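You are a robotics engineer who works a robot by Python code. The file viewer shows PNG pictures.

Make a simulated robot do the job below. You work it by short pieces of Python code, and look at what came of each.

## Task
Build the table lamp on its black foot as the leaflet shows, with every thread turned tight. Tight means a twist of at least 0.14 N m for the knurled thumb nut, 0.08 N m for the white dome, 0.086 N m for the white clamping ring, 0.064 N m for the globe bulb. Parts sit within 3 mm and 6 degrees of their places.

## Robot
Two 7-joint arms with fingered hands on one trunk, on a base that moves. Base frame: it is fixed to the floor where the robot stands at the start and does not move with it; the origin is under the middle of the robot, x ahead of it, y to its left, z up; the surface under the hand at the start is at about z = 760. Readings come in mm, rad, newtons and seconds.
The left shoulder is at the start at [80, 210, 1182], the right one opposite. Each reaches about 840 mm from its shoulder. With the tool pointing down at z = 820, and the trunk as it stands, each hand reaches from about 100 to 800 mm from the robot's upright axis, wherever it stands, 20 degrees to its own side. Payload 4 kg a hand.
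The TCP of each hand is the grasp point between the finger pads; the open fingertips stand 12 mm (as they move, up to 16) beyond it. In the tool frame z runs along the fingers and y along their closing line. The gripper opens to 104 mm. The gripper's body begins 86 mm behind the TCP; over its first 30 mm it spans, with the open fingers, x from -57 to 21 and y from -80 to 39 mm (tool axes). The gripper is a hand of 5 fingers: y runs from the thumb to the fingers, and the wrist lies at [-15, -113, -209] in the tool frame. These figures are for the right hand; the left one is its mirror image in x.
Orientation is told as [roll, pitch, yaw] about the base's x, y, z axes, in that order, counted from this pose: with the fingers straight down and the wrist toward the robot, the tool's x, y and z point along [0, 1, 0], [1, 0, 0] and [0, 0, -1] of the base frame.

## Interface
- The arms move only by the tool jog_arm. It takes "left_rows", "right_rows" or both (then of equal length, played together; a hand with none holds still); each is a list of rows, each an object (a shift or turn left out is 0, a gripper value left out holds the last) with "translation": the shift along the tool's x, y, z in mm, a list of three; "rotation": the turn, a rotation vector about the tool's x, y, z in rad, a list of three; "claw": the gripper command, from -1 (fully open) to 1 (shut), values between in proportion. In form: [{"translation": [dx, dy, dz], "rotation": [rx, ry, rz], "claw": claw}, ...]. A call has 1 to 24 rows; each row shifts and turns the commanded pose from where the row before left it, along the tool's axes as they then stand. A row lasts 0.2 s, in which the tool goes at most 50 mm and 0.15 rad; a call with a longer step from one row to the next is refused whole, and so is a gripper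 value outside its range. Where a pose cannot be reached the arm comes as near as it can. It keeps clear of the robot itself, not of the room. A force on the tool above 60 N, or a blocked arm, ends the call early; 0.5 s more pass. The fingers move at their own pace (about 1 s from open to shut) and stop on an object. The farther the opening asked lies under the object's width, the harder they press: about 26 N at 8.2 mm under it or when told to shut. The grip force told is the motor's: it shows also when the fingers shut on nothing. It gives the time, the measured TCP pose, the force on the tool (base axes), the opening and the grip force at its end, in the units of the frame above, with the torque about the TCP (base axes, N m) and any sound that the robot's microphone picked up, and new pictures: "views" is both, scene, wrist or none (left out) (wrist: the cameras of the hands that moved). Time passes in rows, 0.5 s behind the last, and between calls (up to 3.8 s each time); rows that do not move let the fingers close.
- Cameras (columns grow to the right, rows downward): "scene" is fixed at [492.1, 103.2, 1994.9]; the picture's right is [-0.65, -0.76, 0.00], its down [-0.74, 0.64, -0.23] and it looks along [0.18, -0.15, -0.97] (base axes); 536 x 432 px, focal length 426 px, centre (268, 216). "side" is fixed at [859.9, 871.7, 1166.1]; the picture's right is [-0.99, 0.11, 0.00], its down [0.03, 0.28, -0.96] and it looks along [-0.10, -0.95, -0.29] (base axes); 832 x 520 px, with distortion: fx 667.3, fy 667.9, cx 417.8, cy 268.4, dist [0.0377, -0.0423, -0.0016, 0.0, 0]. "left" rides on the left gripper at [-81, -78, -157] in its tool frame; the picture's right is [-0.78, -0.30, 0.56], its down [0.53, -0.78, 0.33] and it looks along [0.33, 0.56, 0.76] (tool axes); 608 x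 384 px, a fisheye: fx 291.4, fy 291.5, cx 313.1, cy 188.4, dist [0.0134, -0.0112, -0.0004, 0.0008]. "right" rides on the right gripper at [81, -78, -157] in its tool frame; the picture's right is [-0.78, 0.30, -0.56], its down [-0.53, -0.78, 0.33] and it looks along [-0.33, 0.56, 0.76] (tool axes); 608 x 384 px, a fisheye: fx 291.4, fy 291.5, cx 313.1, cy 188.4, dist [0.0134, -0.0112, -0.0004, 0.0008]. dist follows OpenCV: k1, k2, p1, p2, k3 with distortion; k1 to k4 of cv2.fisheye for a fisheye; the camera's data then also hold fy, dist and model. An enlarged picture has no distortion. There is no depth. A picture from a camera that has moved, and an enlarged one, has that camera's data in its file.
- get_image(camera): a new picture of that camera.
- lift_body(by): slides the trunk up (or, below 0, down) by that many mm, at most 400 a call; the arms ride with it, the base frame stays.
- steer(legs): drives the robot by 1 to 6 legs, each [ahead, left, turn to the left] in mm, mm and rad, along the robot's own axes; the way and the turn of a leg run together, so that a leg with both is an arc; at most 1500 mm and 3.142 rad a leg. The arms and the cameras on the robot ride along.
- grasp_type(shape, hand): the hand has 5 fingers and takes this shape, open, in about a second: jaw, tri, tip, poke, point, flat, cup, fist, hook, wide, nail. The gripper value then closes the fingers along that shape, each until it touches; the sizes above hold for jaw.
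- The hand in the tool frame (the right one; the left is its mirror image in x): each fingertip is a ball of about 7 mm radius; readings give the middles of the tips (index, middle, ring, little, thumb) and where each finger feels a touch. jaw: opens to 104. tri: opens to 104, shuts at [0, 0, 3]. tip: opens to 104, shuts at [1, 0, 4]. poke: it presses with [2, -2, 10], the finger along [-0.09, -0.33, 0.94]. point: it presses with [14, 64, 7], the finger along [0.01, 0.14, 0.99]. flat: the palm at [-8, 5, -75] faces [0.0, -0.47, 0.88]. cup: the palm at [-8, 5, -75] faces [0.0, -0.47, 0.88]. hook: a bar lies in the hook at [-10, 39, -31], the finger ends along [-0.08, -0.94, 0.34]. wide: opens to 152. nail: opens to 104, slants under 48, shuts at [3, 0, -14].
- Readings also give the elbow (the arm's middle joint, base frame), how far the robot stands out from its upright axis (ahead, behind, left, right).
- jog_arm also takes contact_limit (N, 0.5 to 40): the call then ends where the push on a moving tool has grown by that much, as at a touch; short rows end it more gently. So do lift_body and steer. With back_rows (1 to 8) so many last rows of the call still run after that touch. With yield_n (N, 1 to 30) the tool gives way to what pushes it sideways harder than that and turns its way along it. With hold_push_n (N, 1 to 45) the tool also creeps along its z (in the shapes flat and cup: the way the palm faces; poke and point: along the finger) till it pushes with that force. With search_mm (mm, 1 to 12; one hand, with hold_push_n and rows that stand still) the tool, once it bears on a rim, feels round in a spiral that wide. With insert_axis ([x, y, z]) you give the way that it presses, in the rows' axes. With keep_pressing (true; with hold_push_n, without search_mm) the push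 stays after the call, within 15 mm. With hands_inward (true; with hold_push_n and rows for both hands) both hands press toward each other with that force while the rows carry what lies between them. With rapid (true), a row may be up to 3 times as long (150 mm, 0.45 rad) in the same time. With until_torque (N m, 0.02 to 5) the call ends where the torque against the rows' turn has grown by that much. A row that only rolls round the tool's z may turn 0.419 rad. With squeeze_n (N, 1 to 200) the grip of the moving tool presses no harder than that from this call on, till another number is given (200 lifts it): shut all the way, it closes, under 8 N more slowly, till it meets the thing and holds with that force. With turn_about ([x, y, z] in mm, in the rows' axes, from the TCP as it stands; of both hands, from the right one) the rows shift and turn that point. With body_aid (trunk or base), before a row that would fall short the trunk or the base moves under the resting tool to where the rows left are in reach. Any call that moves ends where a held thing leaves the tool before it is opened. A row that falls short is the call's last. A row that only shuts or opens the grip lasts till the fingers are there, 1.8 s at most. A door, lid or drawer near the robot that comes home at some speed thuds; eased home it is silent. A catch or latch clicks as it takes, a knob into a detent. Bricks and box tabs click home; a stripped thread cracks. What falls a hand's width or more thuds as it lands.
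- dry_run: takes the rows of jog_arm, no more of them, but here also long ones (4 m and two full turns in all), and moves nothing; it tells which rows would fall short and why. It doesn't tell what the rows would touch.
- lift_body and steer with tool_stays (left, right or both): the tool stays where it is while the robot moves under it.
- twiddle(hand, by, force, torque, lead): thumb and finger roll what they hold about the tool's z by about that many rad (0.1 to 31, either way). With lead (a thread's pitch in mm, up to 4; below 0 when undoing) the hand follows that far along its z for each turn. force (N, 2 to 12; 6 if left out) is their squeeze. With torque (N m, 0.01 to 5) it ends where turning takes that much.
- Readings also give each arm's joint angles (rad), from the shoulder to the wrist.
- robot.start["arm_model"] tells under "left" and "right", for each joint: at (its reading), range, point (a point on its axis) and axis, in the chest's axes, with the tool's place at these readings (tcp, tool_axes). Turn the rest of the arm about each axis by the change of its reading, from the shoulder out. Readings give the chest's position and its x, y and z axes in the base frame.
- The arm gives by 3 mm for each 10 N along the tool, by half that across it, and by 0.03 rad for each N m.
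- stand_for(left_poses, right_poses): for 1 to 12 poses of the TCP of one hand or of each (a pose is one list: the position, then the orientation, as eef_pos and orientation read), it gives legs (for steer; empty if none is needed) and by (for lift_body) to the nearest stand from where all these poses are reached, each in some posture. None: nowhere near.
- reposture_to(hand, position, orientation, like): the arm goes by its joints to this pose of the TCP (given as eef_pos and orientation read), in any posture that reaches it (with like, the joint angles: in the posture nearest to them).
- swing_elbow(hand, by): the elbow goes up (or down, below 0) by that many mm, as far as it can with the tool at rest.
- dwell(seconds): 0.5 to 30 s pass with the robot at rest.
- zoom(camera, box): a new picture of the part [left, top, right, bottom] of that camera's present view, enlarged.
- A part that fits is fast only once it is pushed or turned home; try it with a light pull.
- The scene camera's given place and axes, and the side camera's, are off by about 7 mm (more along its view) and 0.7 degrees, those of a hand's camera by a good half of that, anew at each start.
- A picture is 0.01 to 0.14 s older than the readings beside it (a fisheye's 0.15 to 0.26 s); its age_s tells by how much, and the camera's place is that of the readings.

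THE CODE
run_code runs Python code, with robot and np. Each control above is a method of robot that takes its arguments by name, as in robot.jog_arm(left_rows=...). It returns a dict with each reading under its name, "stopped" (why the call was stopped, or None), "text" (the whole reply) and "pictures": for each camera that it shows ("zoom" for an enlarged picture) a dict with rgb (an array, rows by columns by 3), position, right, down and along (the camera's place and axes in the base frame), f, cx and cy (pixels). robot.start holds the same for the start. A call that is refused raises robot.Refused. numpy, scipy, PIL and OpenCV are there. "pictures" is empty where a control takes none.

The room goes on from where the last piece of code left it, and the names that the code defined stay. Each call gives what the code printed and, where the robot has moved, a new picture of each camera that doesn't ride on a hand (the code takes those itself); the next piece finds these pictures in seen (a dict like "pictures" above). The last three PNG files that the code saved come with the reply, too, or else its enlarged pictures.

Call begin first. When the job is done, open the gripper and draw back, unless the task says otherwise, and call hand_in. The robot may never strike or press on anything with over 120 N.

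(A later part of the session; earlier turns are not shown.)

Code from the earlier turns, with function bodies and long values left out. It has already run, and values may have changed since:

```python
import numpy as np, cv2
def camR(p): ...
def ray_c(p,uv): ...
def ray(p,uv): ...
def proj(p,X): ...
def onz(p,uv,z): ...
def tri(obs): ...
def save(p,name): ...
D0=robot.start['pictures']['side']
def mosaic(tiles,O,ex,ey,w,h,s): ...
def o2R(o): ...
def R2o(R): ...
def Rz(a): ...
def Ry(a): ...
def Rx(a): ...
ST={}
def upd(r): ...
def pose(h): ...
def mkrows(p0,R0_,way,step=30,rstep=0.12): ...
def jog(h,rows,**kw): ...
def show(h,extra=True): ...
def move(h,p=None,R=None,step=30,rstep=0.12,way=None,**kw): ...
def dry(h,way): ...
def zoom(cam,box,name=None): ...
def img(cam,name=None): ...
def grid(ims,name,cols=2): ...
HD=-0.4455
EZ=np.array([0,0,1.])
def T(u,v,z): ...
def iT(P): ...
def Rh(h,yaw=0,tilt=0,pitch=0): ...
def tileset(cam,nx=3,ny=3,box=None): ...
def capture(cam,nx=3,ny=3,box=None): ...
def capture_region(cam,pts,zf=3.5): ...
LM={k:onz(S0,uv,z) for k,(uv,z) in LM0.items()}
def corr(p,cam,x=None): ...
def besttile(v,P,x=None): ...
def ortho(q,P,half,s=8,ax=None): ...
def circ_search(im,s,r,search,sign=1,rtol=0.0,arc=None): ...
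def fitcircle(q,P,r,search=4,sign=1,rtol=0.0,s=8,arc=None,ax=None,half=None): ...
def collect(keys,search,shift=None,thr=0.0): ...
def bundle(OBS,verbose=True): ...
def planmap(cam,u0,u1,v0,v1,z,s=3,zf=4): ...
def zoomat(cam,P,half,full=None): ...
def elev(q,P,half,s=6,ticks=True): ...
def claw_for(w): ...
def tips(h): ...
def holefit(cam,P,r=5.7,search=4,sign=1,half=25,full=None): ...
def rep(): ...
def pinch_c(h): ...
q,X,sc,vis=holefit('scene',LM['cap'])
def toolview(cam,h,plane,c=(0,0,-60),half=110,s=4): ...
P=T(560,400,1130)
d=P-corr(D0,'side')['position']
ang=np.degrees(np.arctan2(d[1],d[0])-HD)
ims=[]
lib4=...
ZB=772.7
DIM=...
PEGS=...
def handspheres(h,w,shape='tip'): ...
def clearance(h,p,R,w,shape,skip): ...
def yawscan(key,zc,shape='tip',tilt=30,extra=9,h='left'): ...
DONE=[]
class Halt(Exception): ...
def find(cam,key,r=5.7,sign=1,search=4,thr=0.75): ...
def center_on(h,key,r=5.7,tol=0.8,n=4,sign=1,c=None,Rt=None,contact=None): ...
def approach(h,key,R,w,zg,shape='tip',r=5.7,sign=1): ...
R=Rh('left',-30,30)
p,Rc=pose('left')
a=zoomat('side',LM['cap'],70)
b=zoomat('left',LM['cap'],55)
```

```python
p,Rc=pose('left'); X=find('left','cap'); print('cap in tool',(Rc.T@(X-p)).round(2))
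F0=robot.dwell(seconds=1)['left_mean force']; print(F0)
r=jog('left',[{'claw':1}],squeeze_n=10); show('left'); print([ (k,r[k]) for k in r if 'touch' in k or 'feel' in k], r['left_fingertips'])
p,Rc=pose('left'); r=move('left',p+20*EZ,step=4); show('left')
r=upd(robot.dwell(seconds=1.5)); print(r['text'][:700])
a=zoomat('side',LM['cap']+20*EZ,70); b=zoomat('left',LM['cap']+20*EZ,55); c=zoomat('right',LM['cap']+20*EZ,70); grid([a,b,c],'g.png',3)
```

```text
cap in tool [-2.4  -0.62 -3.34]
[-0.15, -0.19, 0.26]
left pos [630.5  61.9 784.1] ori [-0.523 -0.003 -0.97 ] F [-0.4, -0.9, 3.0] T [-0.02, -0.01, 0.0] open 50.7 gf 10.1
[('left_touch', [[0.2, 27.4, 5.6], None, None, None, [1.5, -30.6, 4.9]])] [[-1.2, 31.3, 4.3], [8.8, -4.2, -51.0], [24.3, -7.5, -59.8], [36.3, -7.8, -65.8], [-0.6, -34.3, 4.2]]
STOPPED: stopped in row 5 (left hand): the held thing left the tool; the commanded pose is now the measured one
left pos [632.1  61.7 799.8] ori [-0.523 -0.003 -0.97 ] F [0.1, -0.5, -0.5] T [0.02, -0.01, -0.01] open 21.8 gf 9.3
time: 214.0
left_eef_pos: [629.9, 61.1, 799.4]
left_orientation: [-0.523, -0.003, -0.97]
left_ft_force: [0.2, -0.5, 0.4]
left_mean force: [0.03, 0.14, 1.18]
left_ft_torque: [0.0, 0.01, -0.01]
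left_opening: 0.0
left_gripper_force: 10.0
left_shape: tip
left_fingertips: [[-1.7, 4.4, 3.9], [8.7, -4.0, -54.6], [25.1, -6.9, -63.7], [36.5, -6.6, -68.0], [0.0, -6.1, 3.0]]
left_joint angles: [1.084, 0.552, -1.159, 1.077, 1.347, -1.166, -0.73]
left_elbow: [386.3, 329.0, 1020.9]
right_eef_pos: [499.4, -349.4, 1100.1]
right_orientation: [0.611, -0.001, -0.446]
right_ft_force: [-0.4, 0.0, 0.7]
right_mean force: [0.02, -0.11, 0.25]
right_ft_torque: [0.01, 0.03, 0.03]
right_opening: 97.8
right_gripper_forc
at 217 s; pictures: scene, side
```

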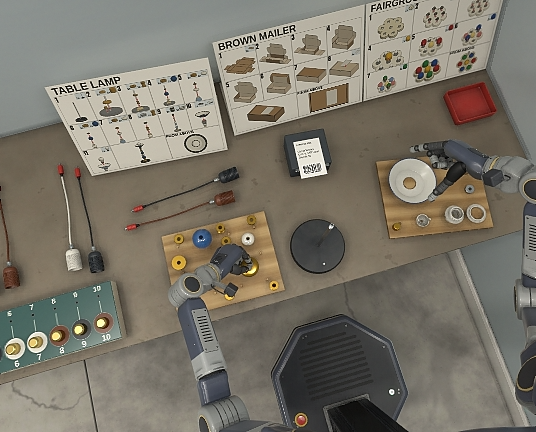

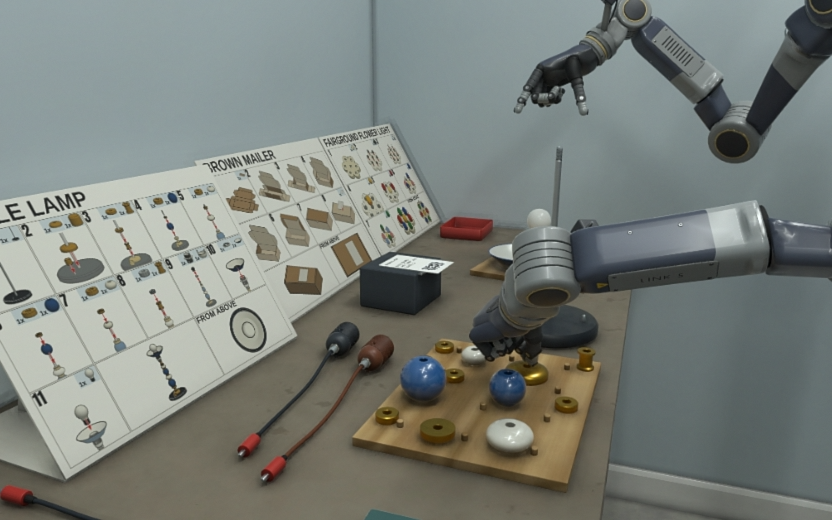

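```python
p,Rc=pose('left'); move('left',p+40*EZ,step=10)
q,X,sc,vis=holefit('left',LM['cap'],search=10,half=35); print(iT(X),sc); LM['cap']=X
P=T(560,400,1080); Rr=Rh('left',11.85,0)
move('left',way=[(T(560,380,950),Rh('left',0,15)),(P,Rr)])
ims=[]
for s,ws in [('tip',[58]),('tri',[58]),('jaw',[58]),('nail',[68,58,40])]:
    upd(robot.grasp_type(shape=s,hand='left'))
    for w in ws:
        jog('left',[{'claw':claw_for(w)}]); print(s,w,ST['left_opening'],ST['left_fingertips'])
        ims.append(toolview('side','left',1,c=(0,0,-25),half=60,s=5))
grid(ims,'g.png',3)
```

```text
[542.22622499 328.22402519 787.69459808] 0.6626438960301692
tip 58 57.3 [[-0.7, 35.4, 4.3], [8.5, -3.1, -46.8], [24.9, -6.4, -55.3], [36.4, -8.4, -60.9], [0.2, -37.4, 2.8]]
tri 58 57.9 [[-8.4, 37.0, 3.3], [8.6, 36.2, 4.4], [24.9, -6.4, -55.3], [36.0, -8.4, -62.0], [-0.9, -36.7, 3.1]]
jaw 58 55.0 [[-6.2, 35.6, 4.3], [11.1, 36.5, 4.7], [29.3, 37.7, 0.4], [43.8, 39.0, -12.4], [0.1, -32.7, 2.3]]
nail 68 69.4 [[-0.5, 40.6, 0.6], [9.3, -4.7, -46.5], [24.6, -7.3, -55.3], [37.5, -8.0, -62.1], [0.4, -41.2, 1.7]]
nail 58 58.7 [[-0.2, 36.6, -5.7], [9.3, -3.2, -47.4], [25.0, -7.5, -56.4], [37.5, -8.0, -62.1], [1.0, -36.2, -6.9]]
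nail 40 39.6 [[-1.8, 26.5, -13.5], [9.0, -4.9, -47.7], [25.0, -7.5, -56.4], [35.3, -8.2, -61.7], [-1.0, -27.5, -15.2]]
at 244 s; pictures: scene, side, g.png
```

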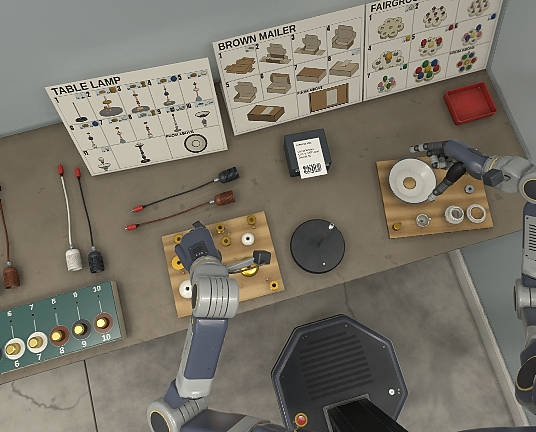

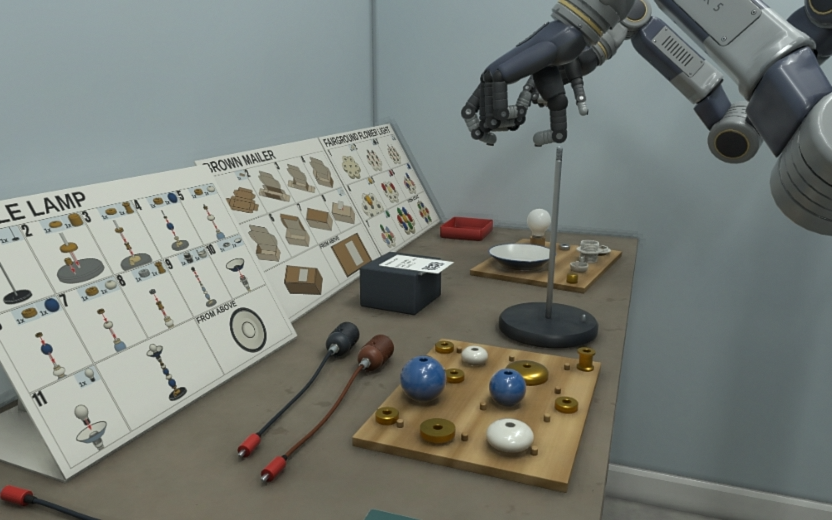

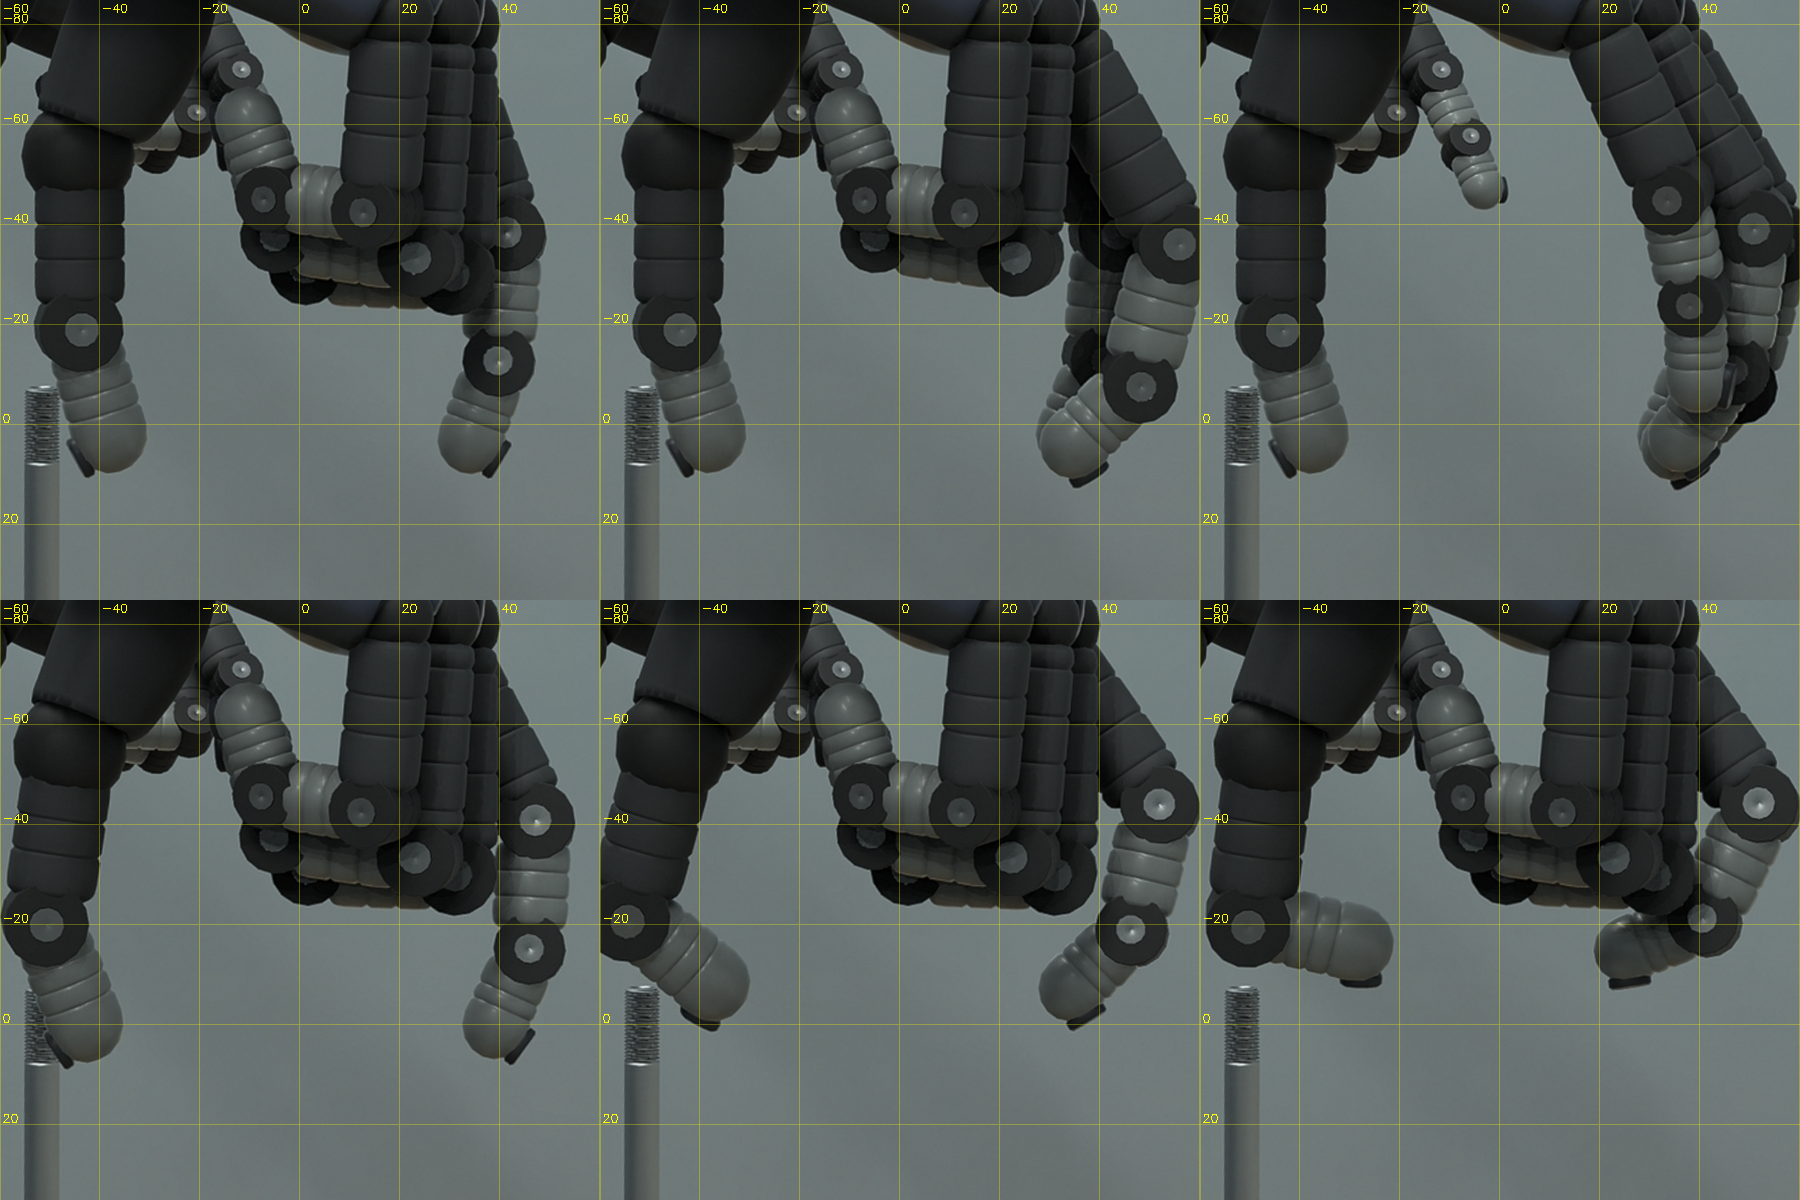

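```python
upd(robot.grasp_type(shape='tip',hand='left'))
R=Rh('left',-30,0)
move('left',T(560,420,950),R)
q,X,sc,vis=holefit('left',LM['cap'],search=8,half=35); print(iT(X),sc); LM['cap']=X
pg=approach('left','cap',R,66,781)
p,Rc=pose('left'); r=move('left',p+(788-p[2])*EZ,step=4,contact_limit=2.5); show('left')
center_on('left','cap',contact=2.5,n=2,tol=1.0)
p,Rc=pose('left'); r=move('left',p-8*EZ,step=1,contact_limit=2); show('left'); print(ST['left_fingertips'],ST.get('left_touch'))
r=jog('left',[{}]*4,hold_push_n=5); show('left'); print(ST['left_fingertips'],r.get('left_touch'))
p,Rc=pose('left'); X=find('left','cap'); print('cap in tool',(Rc.T@(X-p)).round(2))
a=zoomat('side',LM['cap'],50); b=zoomat('left',LM['cap'],55); grid([a,b],'g.png')
```

```text
[542.36622499 329.16402519 787.69459808] 0.9671663951015402
Traceback (most recent call last):
  File "code30", line 5, in <module>
    pg=approach('left','cap',R,66,781)
  File "code27", line 24, in approach
    center_on(h,key,r,sign=sign,Rt=R,tol=1.0,n=3)
    ~~~~~~~~~^^^^^^^^^^^^^^^^^^^^^^^^^^^^^^^^^^^^
  File "code27", line 9, in center_on
    p,Rc=pose(h); X=find(h,key,r,sign)
                    ~~~~^^^^^^^^^^^^^^
  File "code27", line 5, in find
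    save(q,'bad.png'); raise Halt('%s not found in %s (%.2f)'%(key,cam,sc))
                       ^^^^^^^^^^^^^^^^^^^^^^^^^^^^^^^^^^^^^^^^^^^^^^^^^^^^
Halt: cap not found in left (0.61)
at 257 s; pictures: scene, side, bad.png
```

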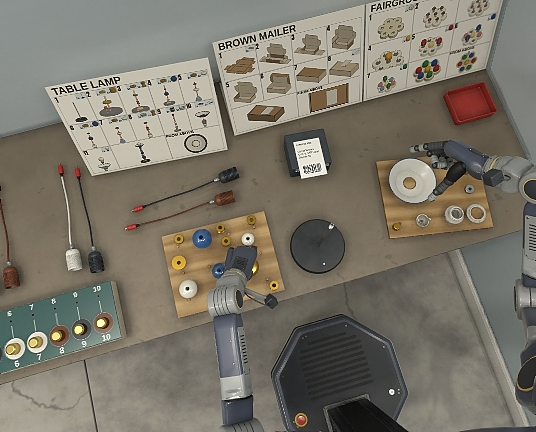

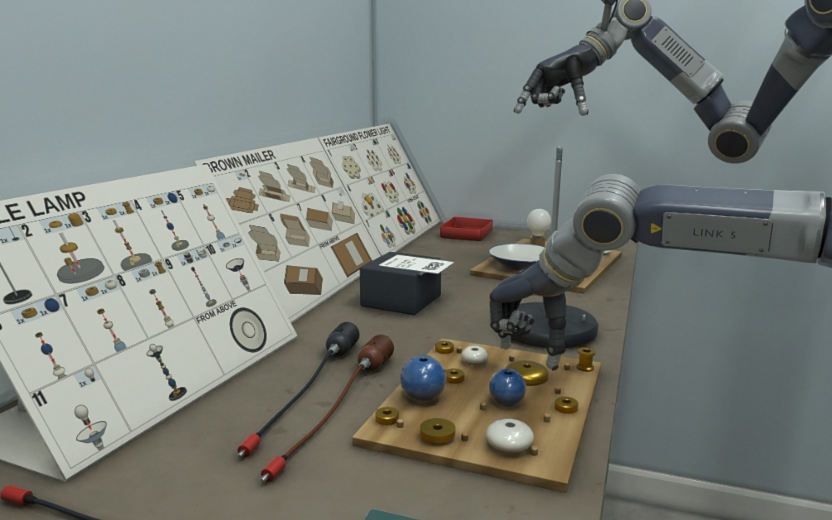

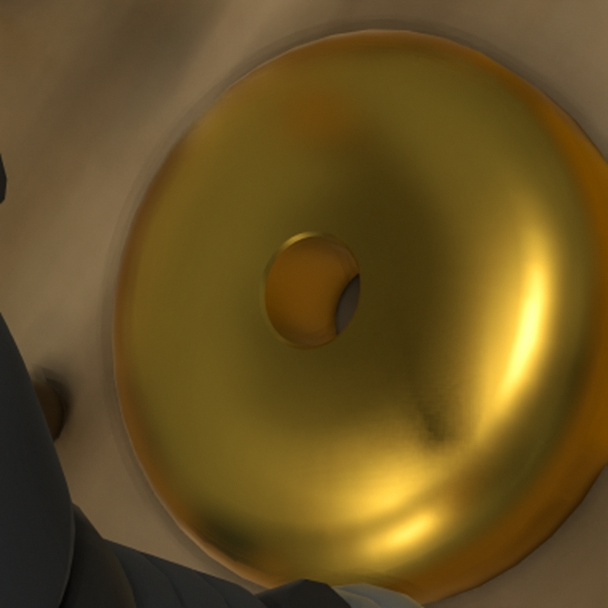

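```python
def find(cam,key,r=5.7,sign=1,search=4,thr=0.55):
    q=zoomat(cam,LM[key],25+search); X,rr,sc,vis=fitcircle(q,LM[key],r,search,sign)
    if sc<0.8: X,rr,sc,vis=fitcircle(q,LM[key],r,search,0)
    if sc<thr:
        save(q,'bad.png'); raise Halt('%s not found in %s (%.2f)'%(key,cam,sc))
    return X
center_on('left','cap',n=2,tol=1.0)
p,Rc=pose('left'); r=move('left',p+(788-p[2])*EZ,step=4,contact_limit=2.5); show('left')
center_on('left','cap',contact=2.5,n=2,tol=1.0)
p,Rc=pose('left'); r=move('left',p-8*EZ,step=1,contact_limit=2); show('left'); print(ST['left_fingertips'],r.get('left_touch'))
r=jog('left',[{}]*4,hold_push_n=5); show('left'); print(ST['left_fingertips'],r.get('left_touch'))
p,Rc=pose('left'); X=find('left','cap'); print('cap in tool',(Rc.T@(X-p)).round(2))
a=zoomat('side',LM['cap'],50); b=zoomat('left',LM['cap'],55); grid([a,b],'g.png')
```

```text
err uv [-1.11  0.02] z 808.5 seen-LM [-0.94 -1.14]
  err uv [-1.03 -0.73] z 809.3 seen-LM [-1.02 -0.86]
  err uv [0.52 0.79] z 809.5 seen-LM [-1.9  -0.06]
left pos [628.8  64.6 787.1] ori [ 0.006 -0.003 -0.97 ] F [-0.4, -0.1, -0.5] T [0.0, 0.01, -0.02] open 69.8 gf 0.3
  err uv [ 1.18 -0.96] z 787.1 seen-LM [-1.58 -0.86]
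  err uv [-0.93 -0.13] z 787.8 seen-LM [-1.34 -1.46]
STOPPED: stopped in row 6 (left hand): the force on the tool changed by as much as was asked; the commanded pose now lies on the row's line, as far along as the tool got
left pos [630.3  62.6 783.5] ori [ 0.006 -0.003 -0.97 ] F [-0.5, -0.3, 0.8] T [-0.01, -0.03, -0.01] open 52.3 gf 10.5
[[-0.3, 32.6, 3.6], [8.6, -4.0, -52.5], [26.2, -6.5, -60.6], [36.4, -7.5, -65.7], [-0.4, -34.1, 2.9]] [[0.0, 29.1, 3.4], None, None, None, [-0.3, -29.5, 4.0]]
left pos [630.5  62.3 783.3] ori [ 0.006 -0.005 -0.97 ] F [-0.3, -0.2, 5.6] T [0.06, 0.01, -0.02] open 54.4 gf 1.0
[[-0.4, 33.7, 4.1], [9.0, -4.0, -48.9], [25.5, -7.2, -57.8], [36.2, -8.0, -63.5], [0.3, -35.7, 3.7]] [[-1.9, 33.8, 8.3], None, None, None, [-2.4, -35.9, 7.4]]
cap in tool [-1.13 -1.72 -4.41]
at 274 s; pictures: scene, side, g.png
```

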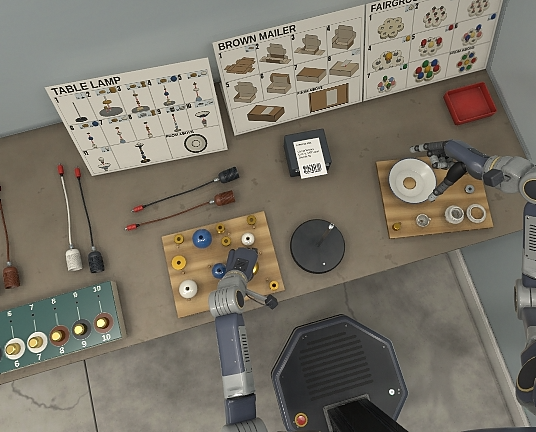

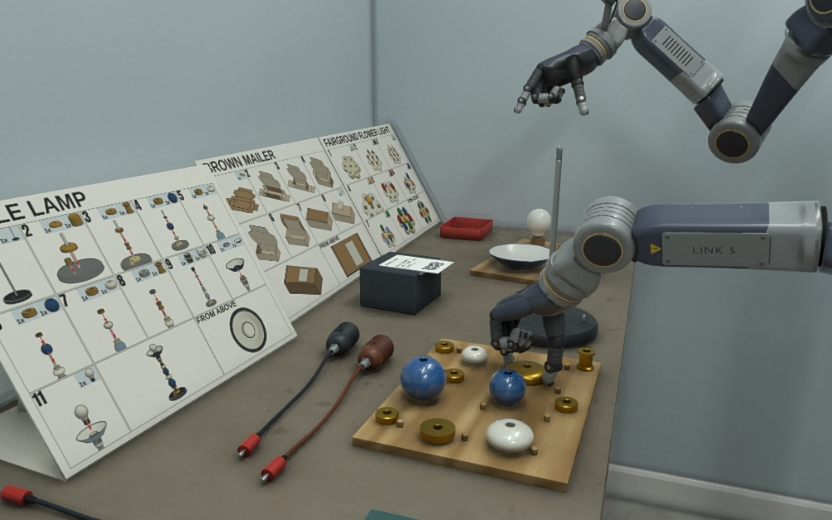

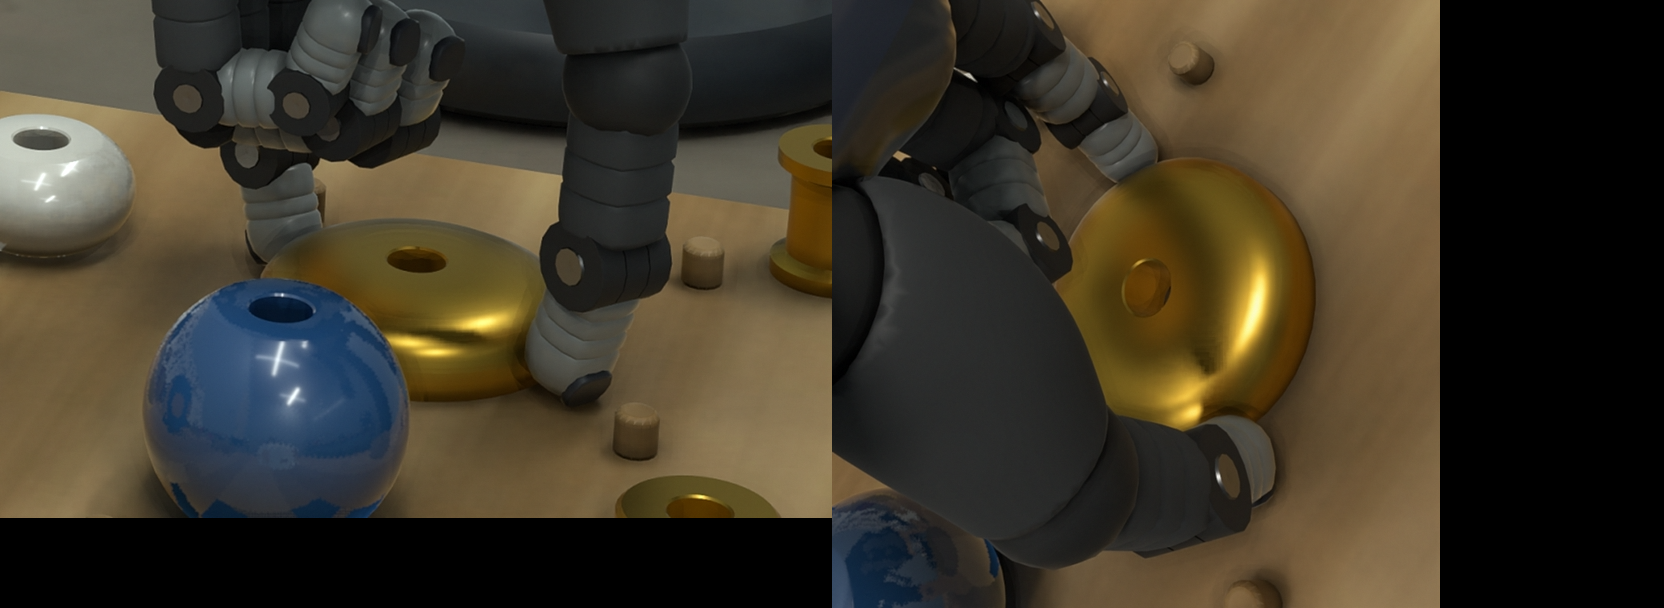

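```python
def st(h,r=None):
    show(h); r=r or ST; ft=ST[h+'_fingertips']; print('   tips',ft[0],ft[1],ft[4],'touch',r.get(h+'_touch'),'meanF',r.get(h+'_mean force'))
r=jog('left',[{'claw':1}],squeeze_n=14,hold_push_n=4); st('left',r)
r=jog('left',[{'translation':[0,0,-1.5]}]*4+[{}]*4); st('left',r)
a=zoomat('side',LM['cap'],50); b=zoomat('left',LM['cap'],55); grid([a,b],'g.png')
```

```text
left pos [630.2  62.7 783.3] ori [ 0.006 -0.005 -0.97 ] F [-0.8, -0.5, 3.1] T [0.01, -0.02, -0.01] open 50.9 gf 13.6
   tips [0.0, 32.0, 3.9] [9.1, -3.8, -54.5] [0.5, -33.3, 3.6] touch [[0.2, 28.6, 5.4], None, None, None, [-0.2, -30.4, 4.5]] meanF None
left pos [631.   62.8 787.5] ori [ 0.006 -0.003 -0.97 ] F [-0.1, 0.4, 0.2] T [-0.02, 0.01, -0.01] open 50.0 gf 13.8
   tips [0.0, 32.0, 3.9] [8.6, -3.6, -59.1] [0.5, -33.3, 3.6] touch [[1.0, 28.1, 4.7], None, None, None, [1.5, -29.0, 5.0]] meanF [0.1, 0.1, -0.72]
at 281 s; pictures: scene, side, g.png
```

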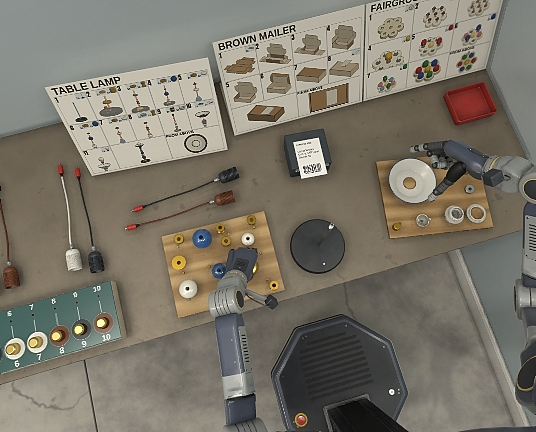

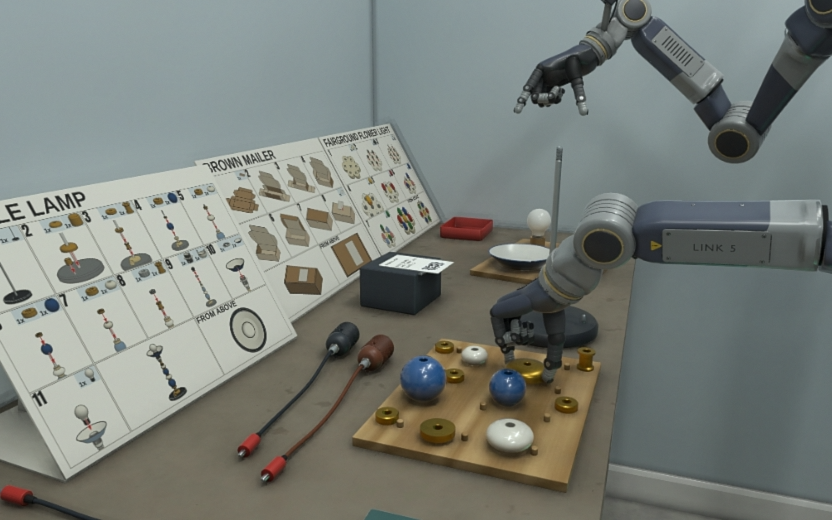

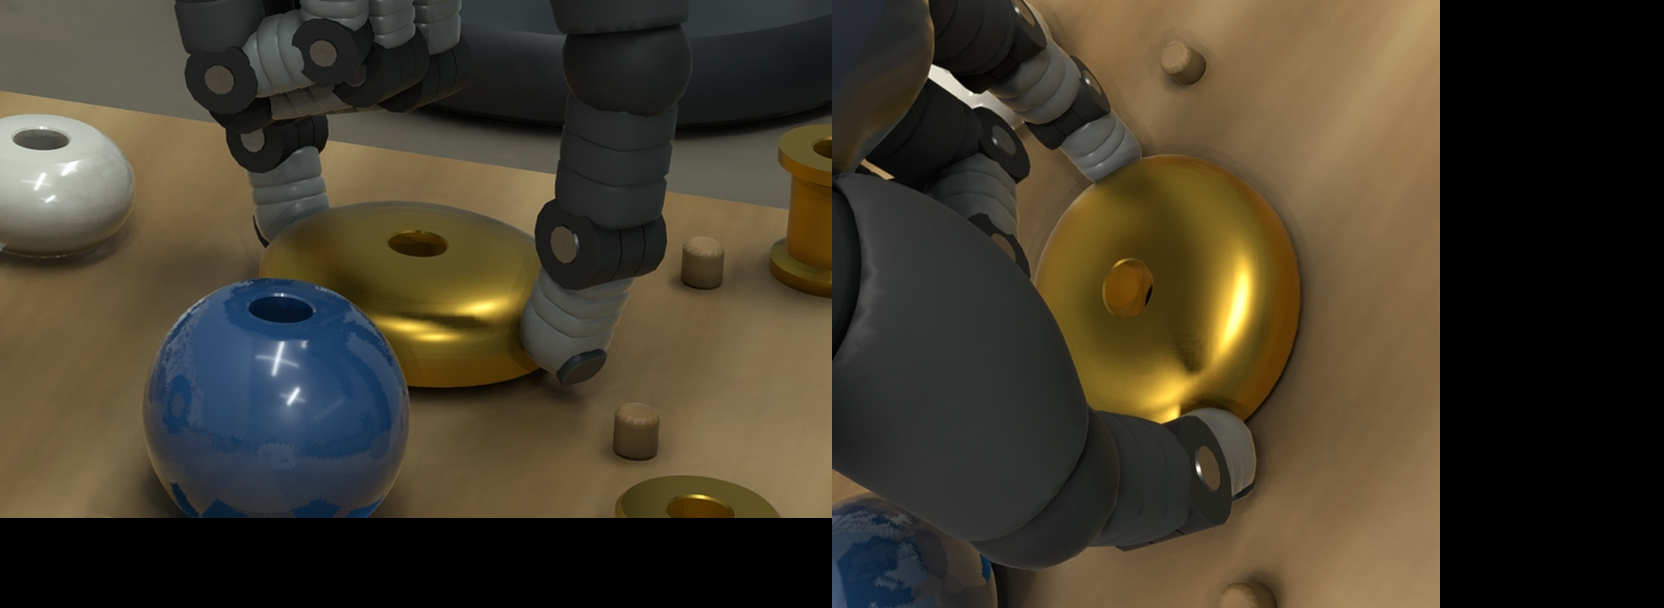

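```python
def cap_in_tool():
    p,Rc=pose('left'); P=p+Rc@np.array([-1,-1.5,-4.4]); qa=zoomat('left',P,30); qb=zoomat('side',P,40)
    Xa,_,sa,va=fitcircle(qa,P,5.7,4,0); Xb,_,sb,vb=fitcircle(qb,P,5.7,6,1)
    X,e=tri([(qa,proj(qa,Xa)),(qb,proj(qb,Xb))]); return (Rc.T@(X-p)).round(2),(Rc.T@(Xa-p)).round(2),round(sa,2),round(sb,2),np.round(e,2)
print(cap_in_tool())
r=upd(robot.dwell(seconds=10)); st('left',r); print(cap_in_tool())
keep=LM['cap'].copy()
for k in ['ringD','disc','ringC']:
    LM['cap']=LM[k].copy(); DONE=[k]; print(k,end=' '); yawscan('cap',LM[k][2]+3)
LM['cap']=keep; DONE=[]
```

```text
(array([ 0.62, -1.56, -3.49]), array([-0.06, -2.39, -4.4 ]), 0.98, 1.1, array([0.34, 0.34]))
left pos [631.   62.7 787.4] ori [ 0.006 -0.003 -0.97 ] F [-0.1, -0.4, 0.2] T [0.0, -0.01, 0.0] open 50.0 gf 14.7
   tips [0.0, 32.0, 3.9] [8.6, -3.6, -59.1] [0.5, -33.3, 3.6] touch [[1.5, 27.7, 3.8], None, None, None, [1.8, -28.8, 4.7]] meanF [0.07, 0.02, -0.57]
(array([ 0.69, -1.64, -3.59]), array([ 0.06, -2.42, -4.4 ]), 0.97, 1.12, array([0.34, 0.34]))
ringD cap -80:-11 -70:-14 -60:-10 -50:-4 -40:-0 -30:5 -20:-1 -10:-5 0:-6 10:-3 20:3 30:9 40:7 50:1 60:-3 70:-3 80:0
disc cap -80:6 -70:7 -60:10 -50:15 -40:14 -30:8 -20:3 -10:-1 0:0 10:1 20:2 30:4 40:9 50:15 60:19 70:13 80:9
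ringC cap -80:20 -70:14 -60:7 -50:0 -40:-6 -30:-9 -20:-10 -10:-7 0:-3 10:3 20:9 30:12 40:12 50:9 60:7 70:5 80:4
at 297 s; pictures: scene, side, 472_zoom.png, 475_zoom.png, 477_zoom.png
```

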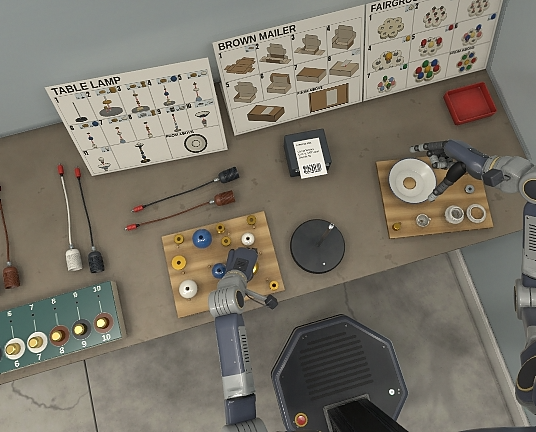

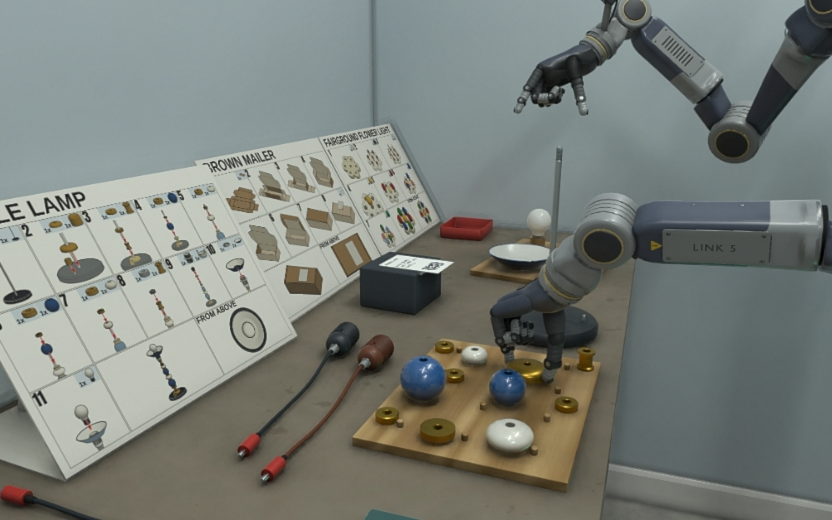

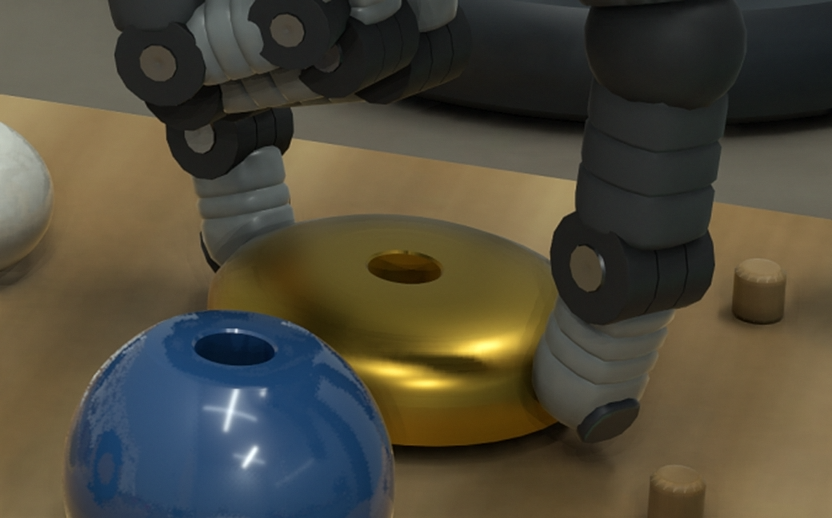

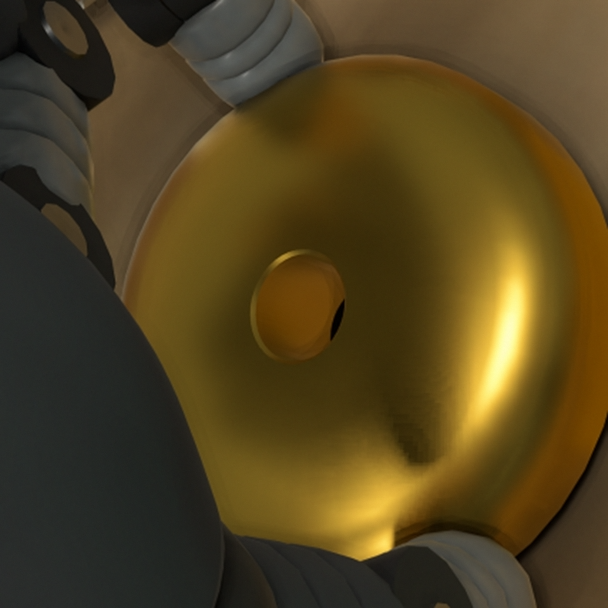

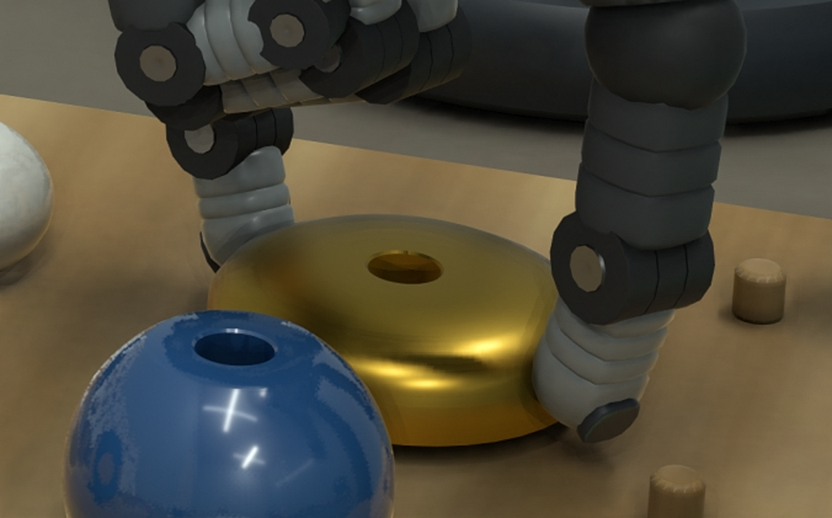

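```python
p,Rc=pose('left'); R=Rh('left',-50,0); c=np.array([0.6,-1.6,0])
tgt=LM['disc']-R@c; tgt[2]=840
print(dry('left',[(np.r_[p[:2],840],Rc),(tgt,R),(tgt-45*EZ,R)])[:300])
r=move('left',np.r_[p[:2],840],step=8); st('left',r)
if not r['stopped']:
    r=move('left',tgt,R,step=15); st('left',r)
    p,Rc=pose('left'); r=move('left',np.r_[tgt[:2],803],R,step=8); st('left',r); print(iT(pose('left')[0]+Rc@c-LM['disc']))
    a=zoomat('side',LM['disc'],50); b=zoomat('left',LM['disc'],55); grid([a,b],'g.png')
```

```text
every row is in reach
left fingertips at the last pose, as now bent (base frame): [[777.0, 174.0, 791.0], [777.0, 210.0, 854.0], [792.0, 216.0, 860.0], [803.0, 220.0, 865.0], [760.0, 238.0, 792.0]]
left pos [629.5  62.2 841.2] ori [ 0.006 -0.003 -0.97 ] F [-0.4, -0.3, -0.3] T [0.02, 0.0, 0.01] open 49.8 gf 14.2
   tips [0.0, 32.0, 3.9] [8.6, -3.6, -59.1] [0.5, -33.3, 3.6] touch [[0.6, 27.9, 3.6], None, None, None, [0.8, -28.3, 4.8]] meanF None
STOPPED: stopped in row 10 (left hand): the held thing left the tool; the commanded pose is now the measured one
left pos [712.7 147.6 841.2] ori [-0.003  0.003 -1.174] F [-0.3, 0.5, -0.1] T [0.01, 0.02, -0.03] open 15.7 gf 0.1
   tips [0.4, 14.6, 4.0] [8.9, -4.8, -46.7] [0.2, -14.7, 2.9] touch None meanF None
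left pos [770.8 205.4 799.6] ori [-0.002 -0.002 -1.313] F [-1.5, 0.4, 0.1] T [-0.01, -0.02, 0.01] open 0.2 gf 13.8
   tips [-1.8, 3.4, 4.4] [8.4, -2.1, -57.3] [1.3, -4.9, 3.1] touch None meanF None
[ 0.28023784  0.69471523 14.98597682]
at 309 s; pictures: scene, side, g.png
```

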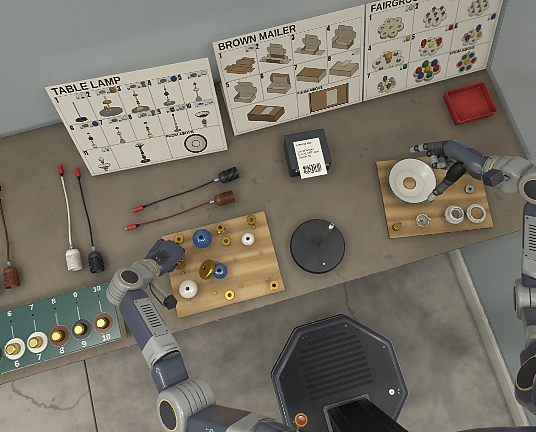

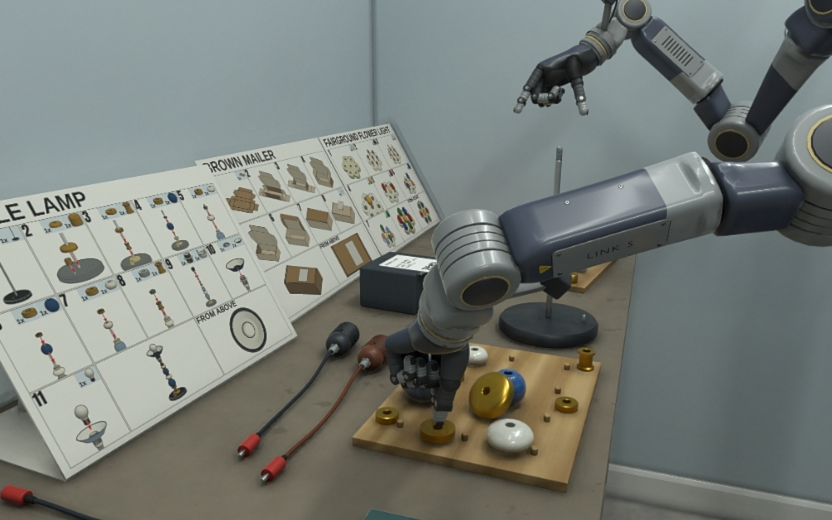

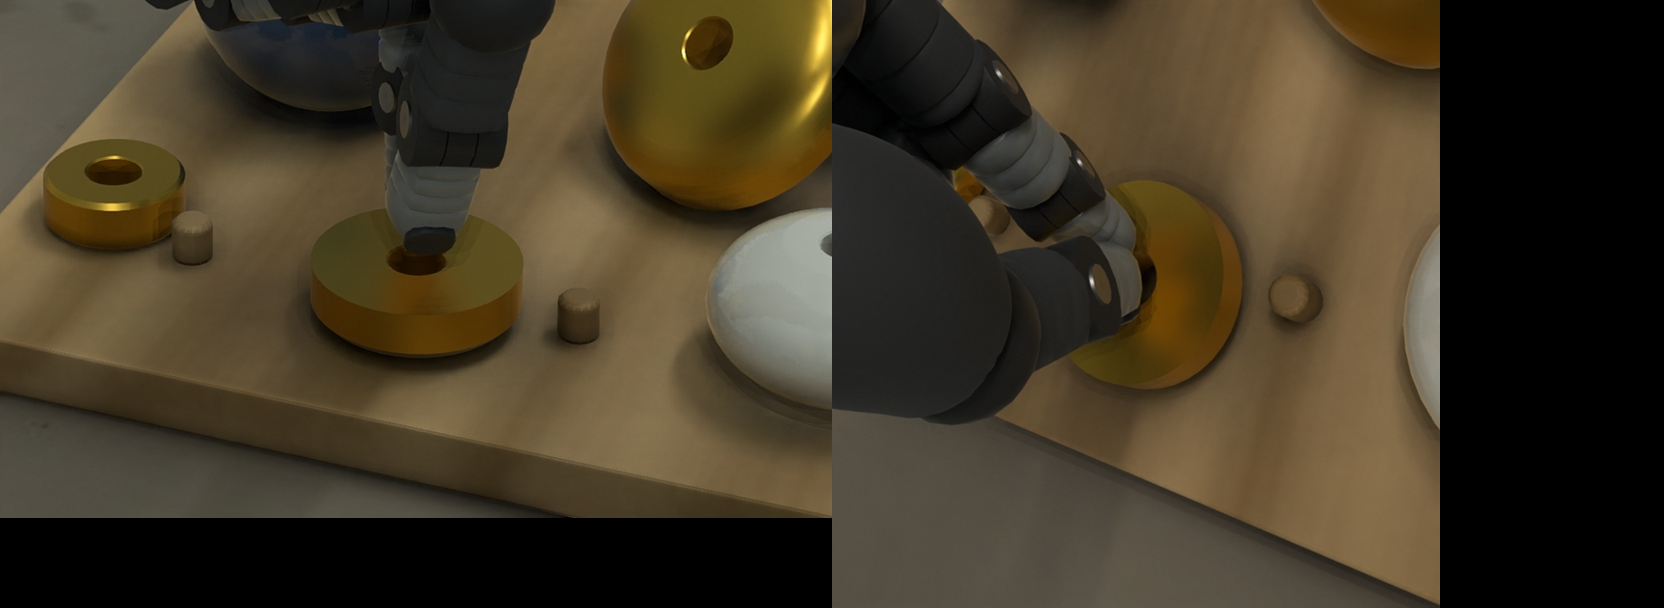

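```python
def jog(h,rows,expect=False,**kw):
    r=None
    for i in range(0,len(rows),24):
        ST.pop(h+'_touch',None); ST.pop(h+'_mean force',None)
        r=upd(robot.jog_arm(**{h+'_rows':rows[i:i+24]},**kw))
        if r['stopped']:
            print('STOPPED:',r['stopped'][:110])
            if not expect or 'left the tool' in r['stopped']: st(h,r); raise Halt(r['stopped'])
            break
    return r
p,Rc=pose('left'); move('left',p+70*EZ,step=15)
jog('left',[{'claw':claw_for(70)}],squeeze_n=200)
move('left',T(590,560,900),Rh('left',-20,10))
C0=T(560,445,795)
a=zoomat('side',C0,55); b=zoomat('left',C0,60); c=zoomat('scene',C0,60); grid([a,b,c],'g.png',3)
```

```text
at 319 s; pictures: scene, side
```

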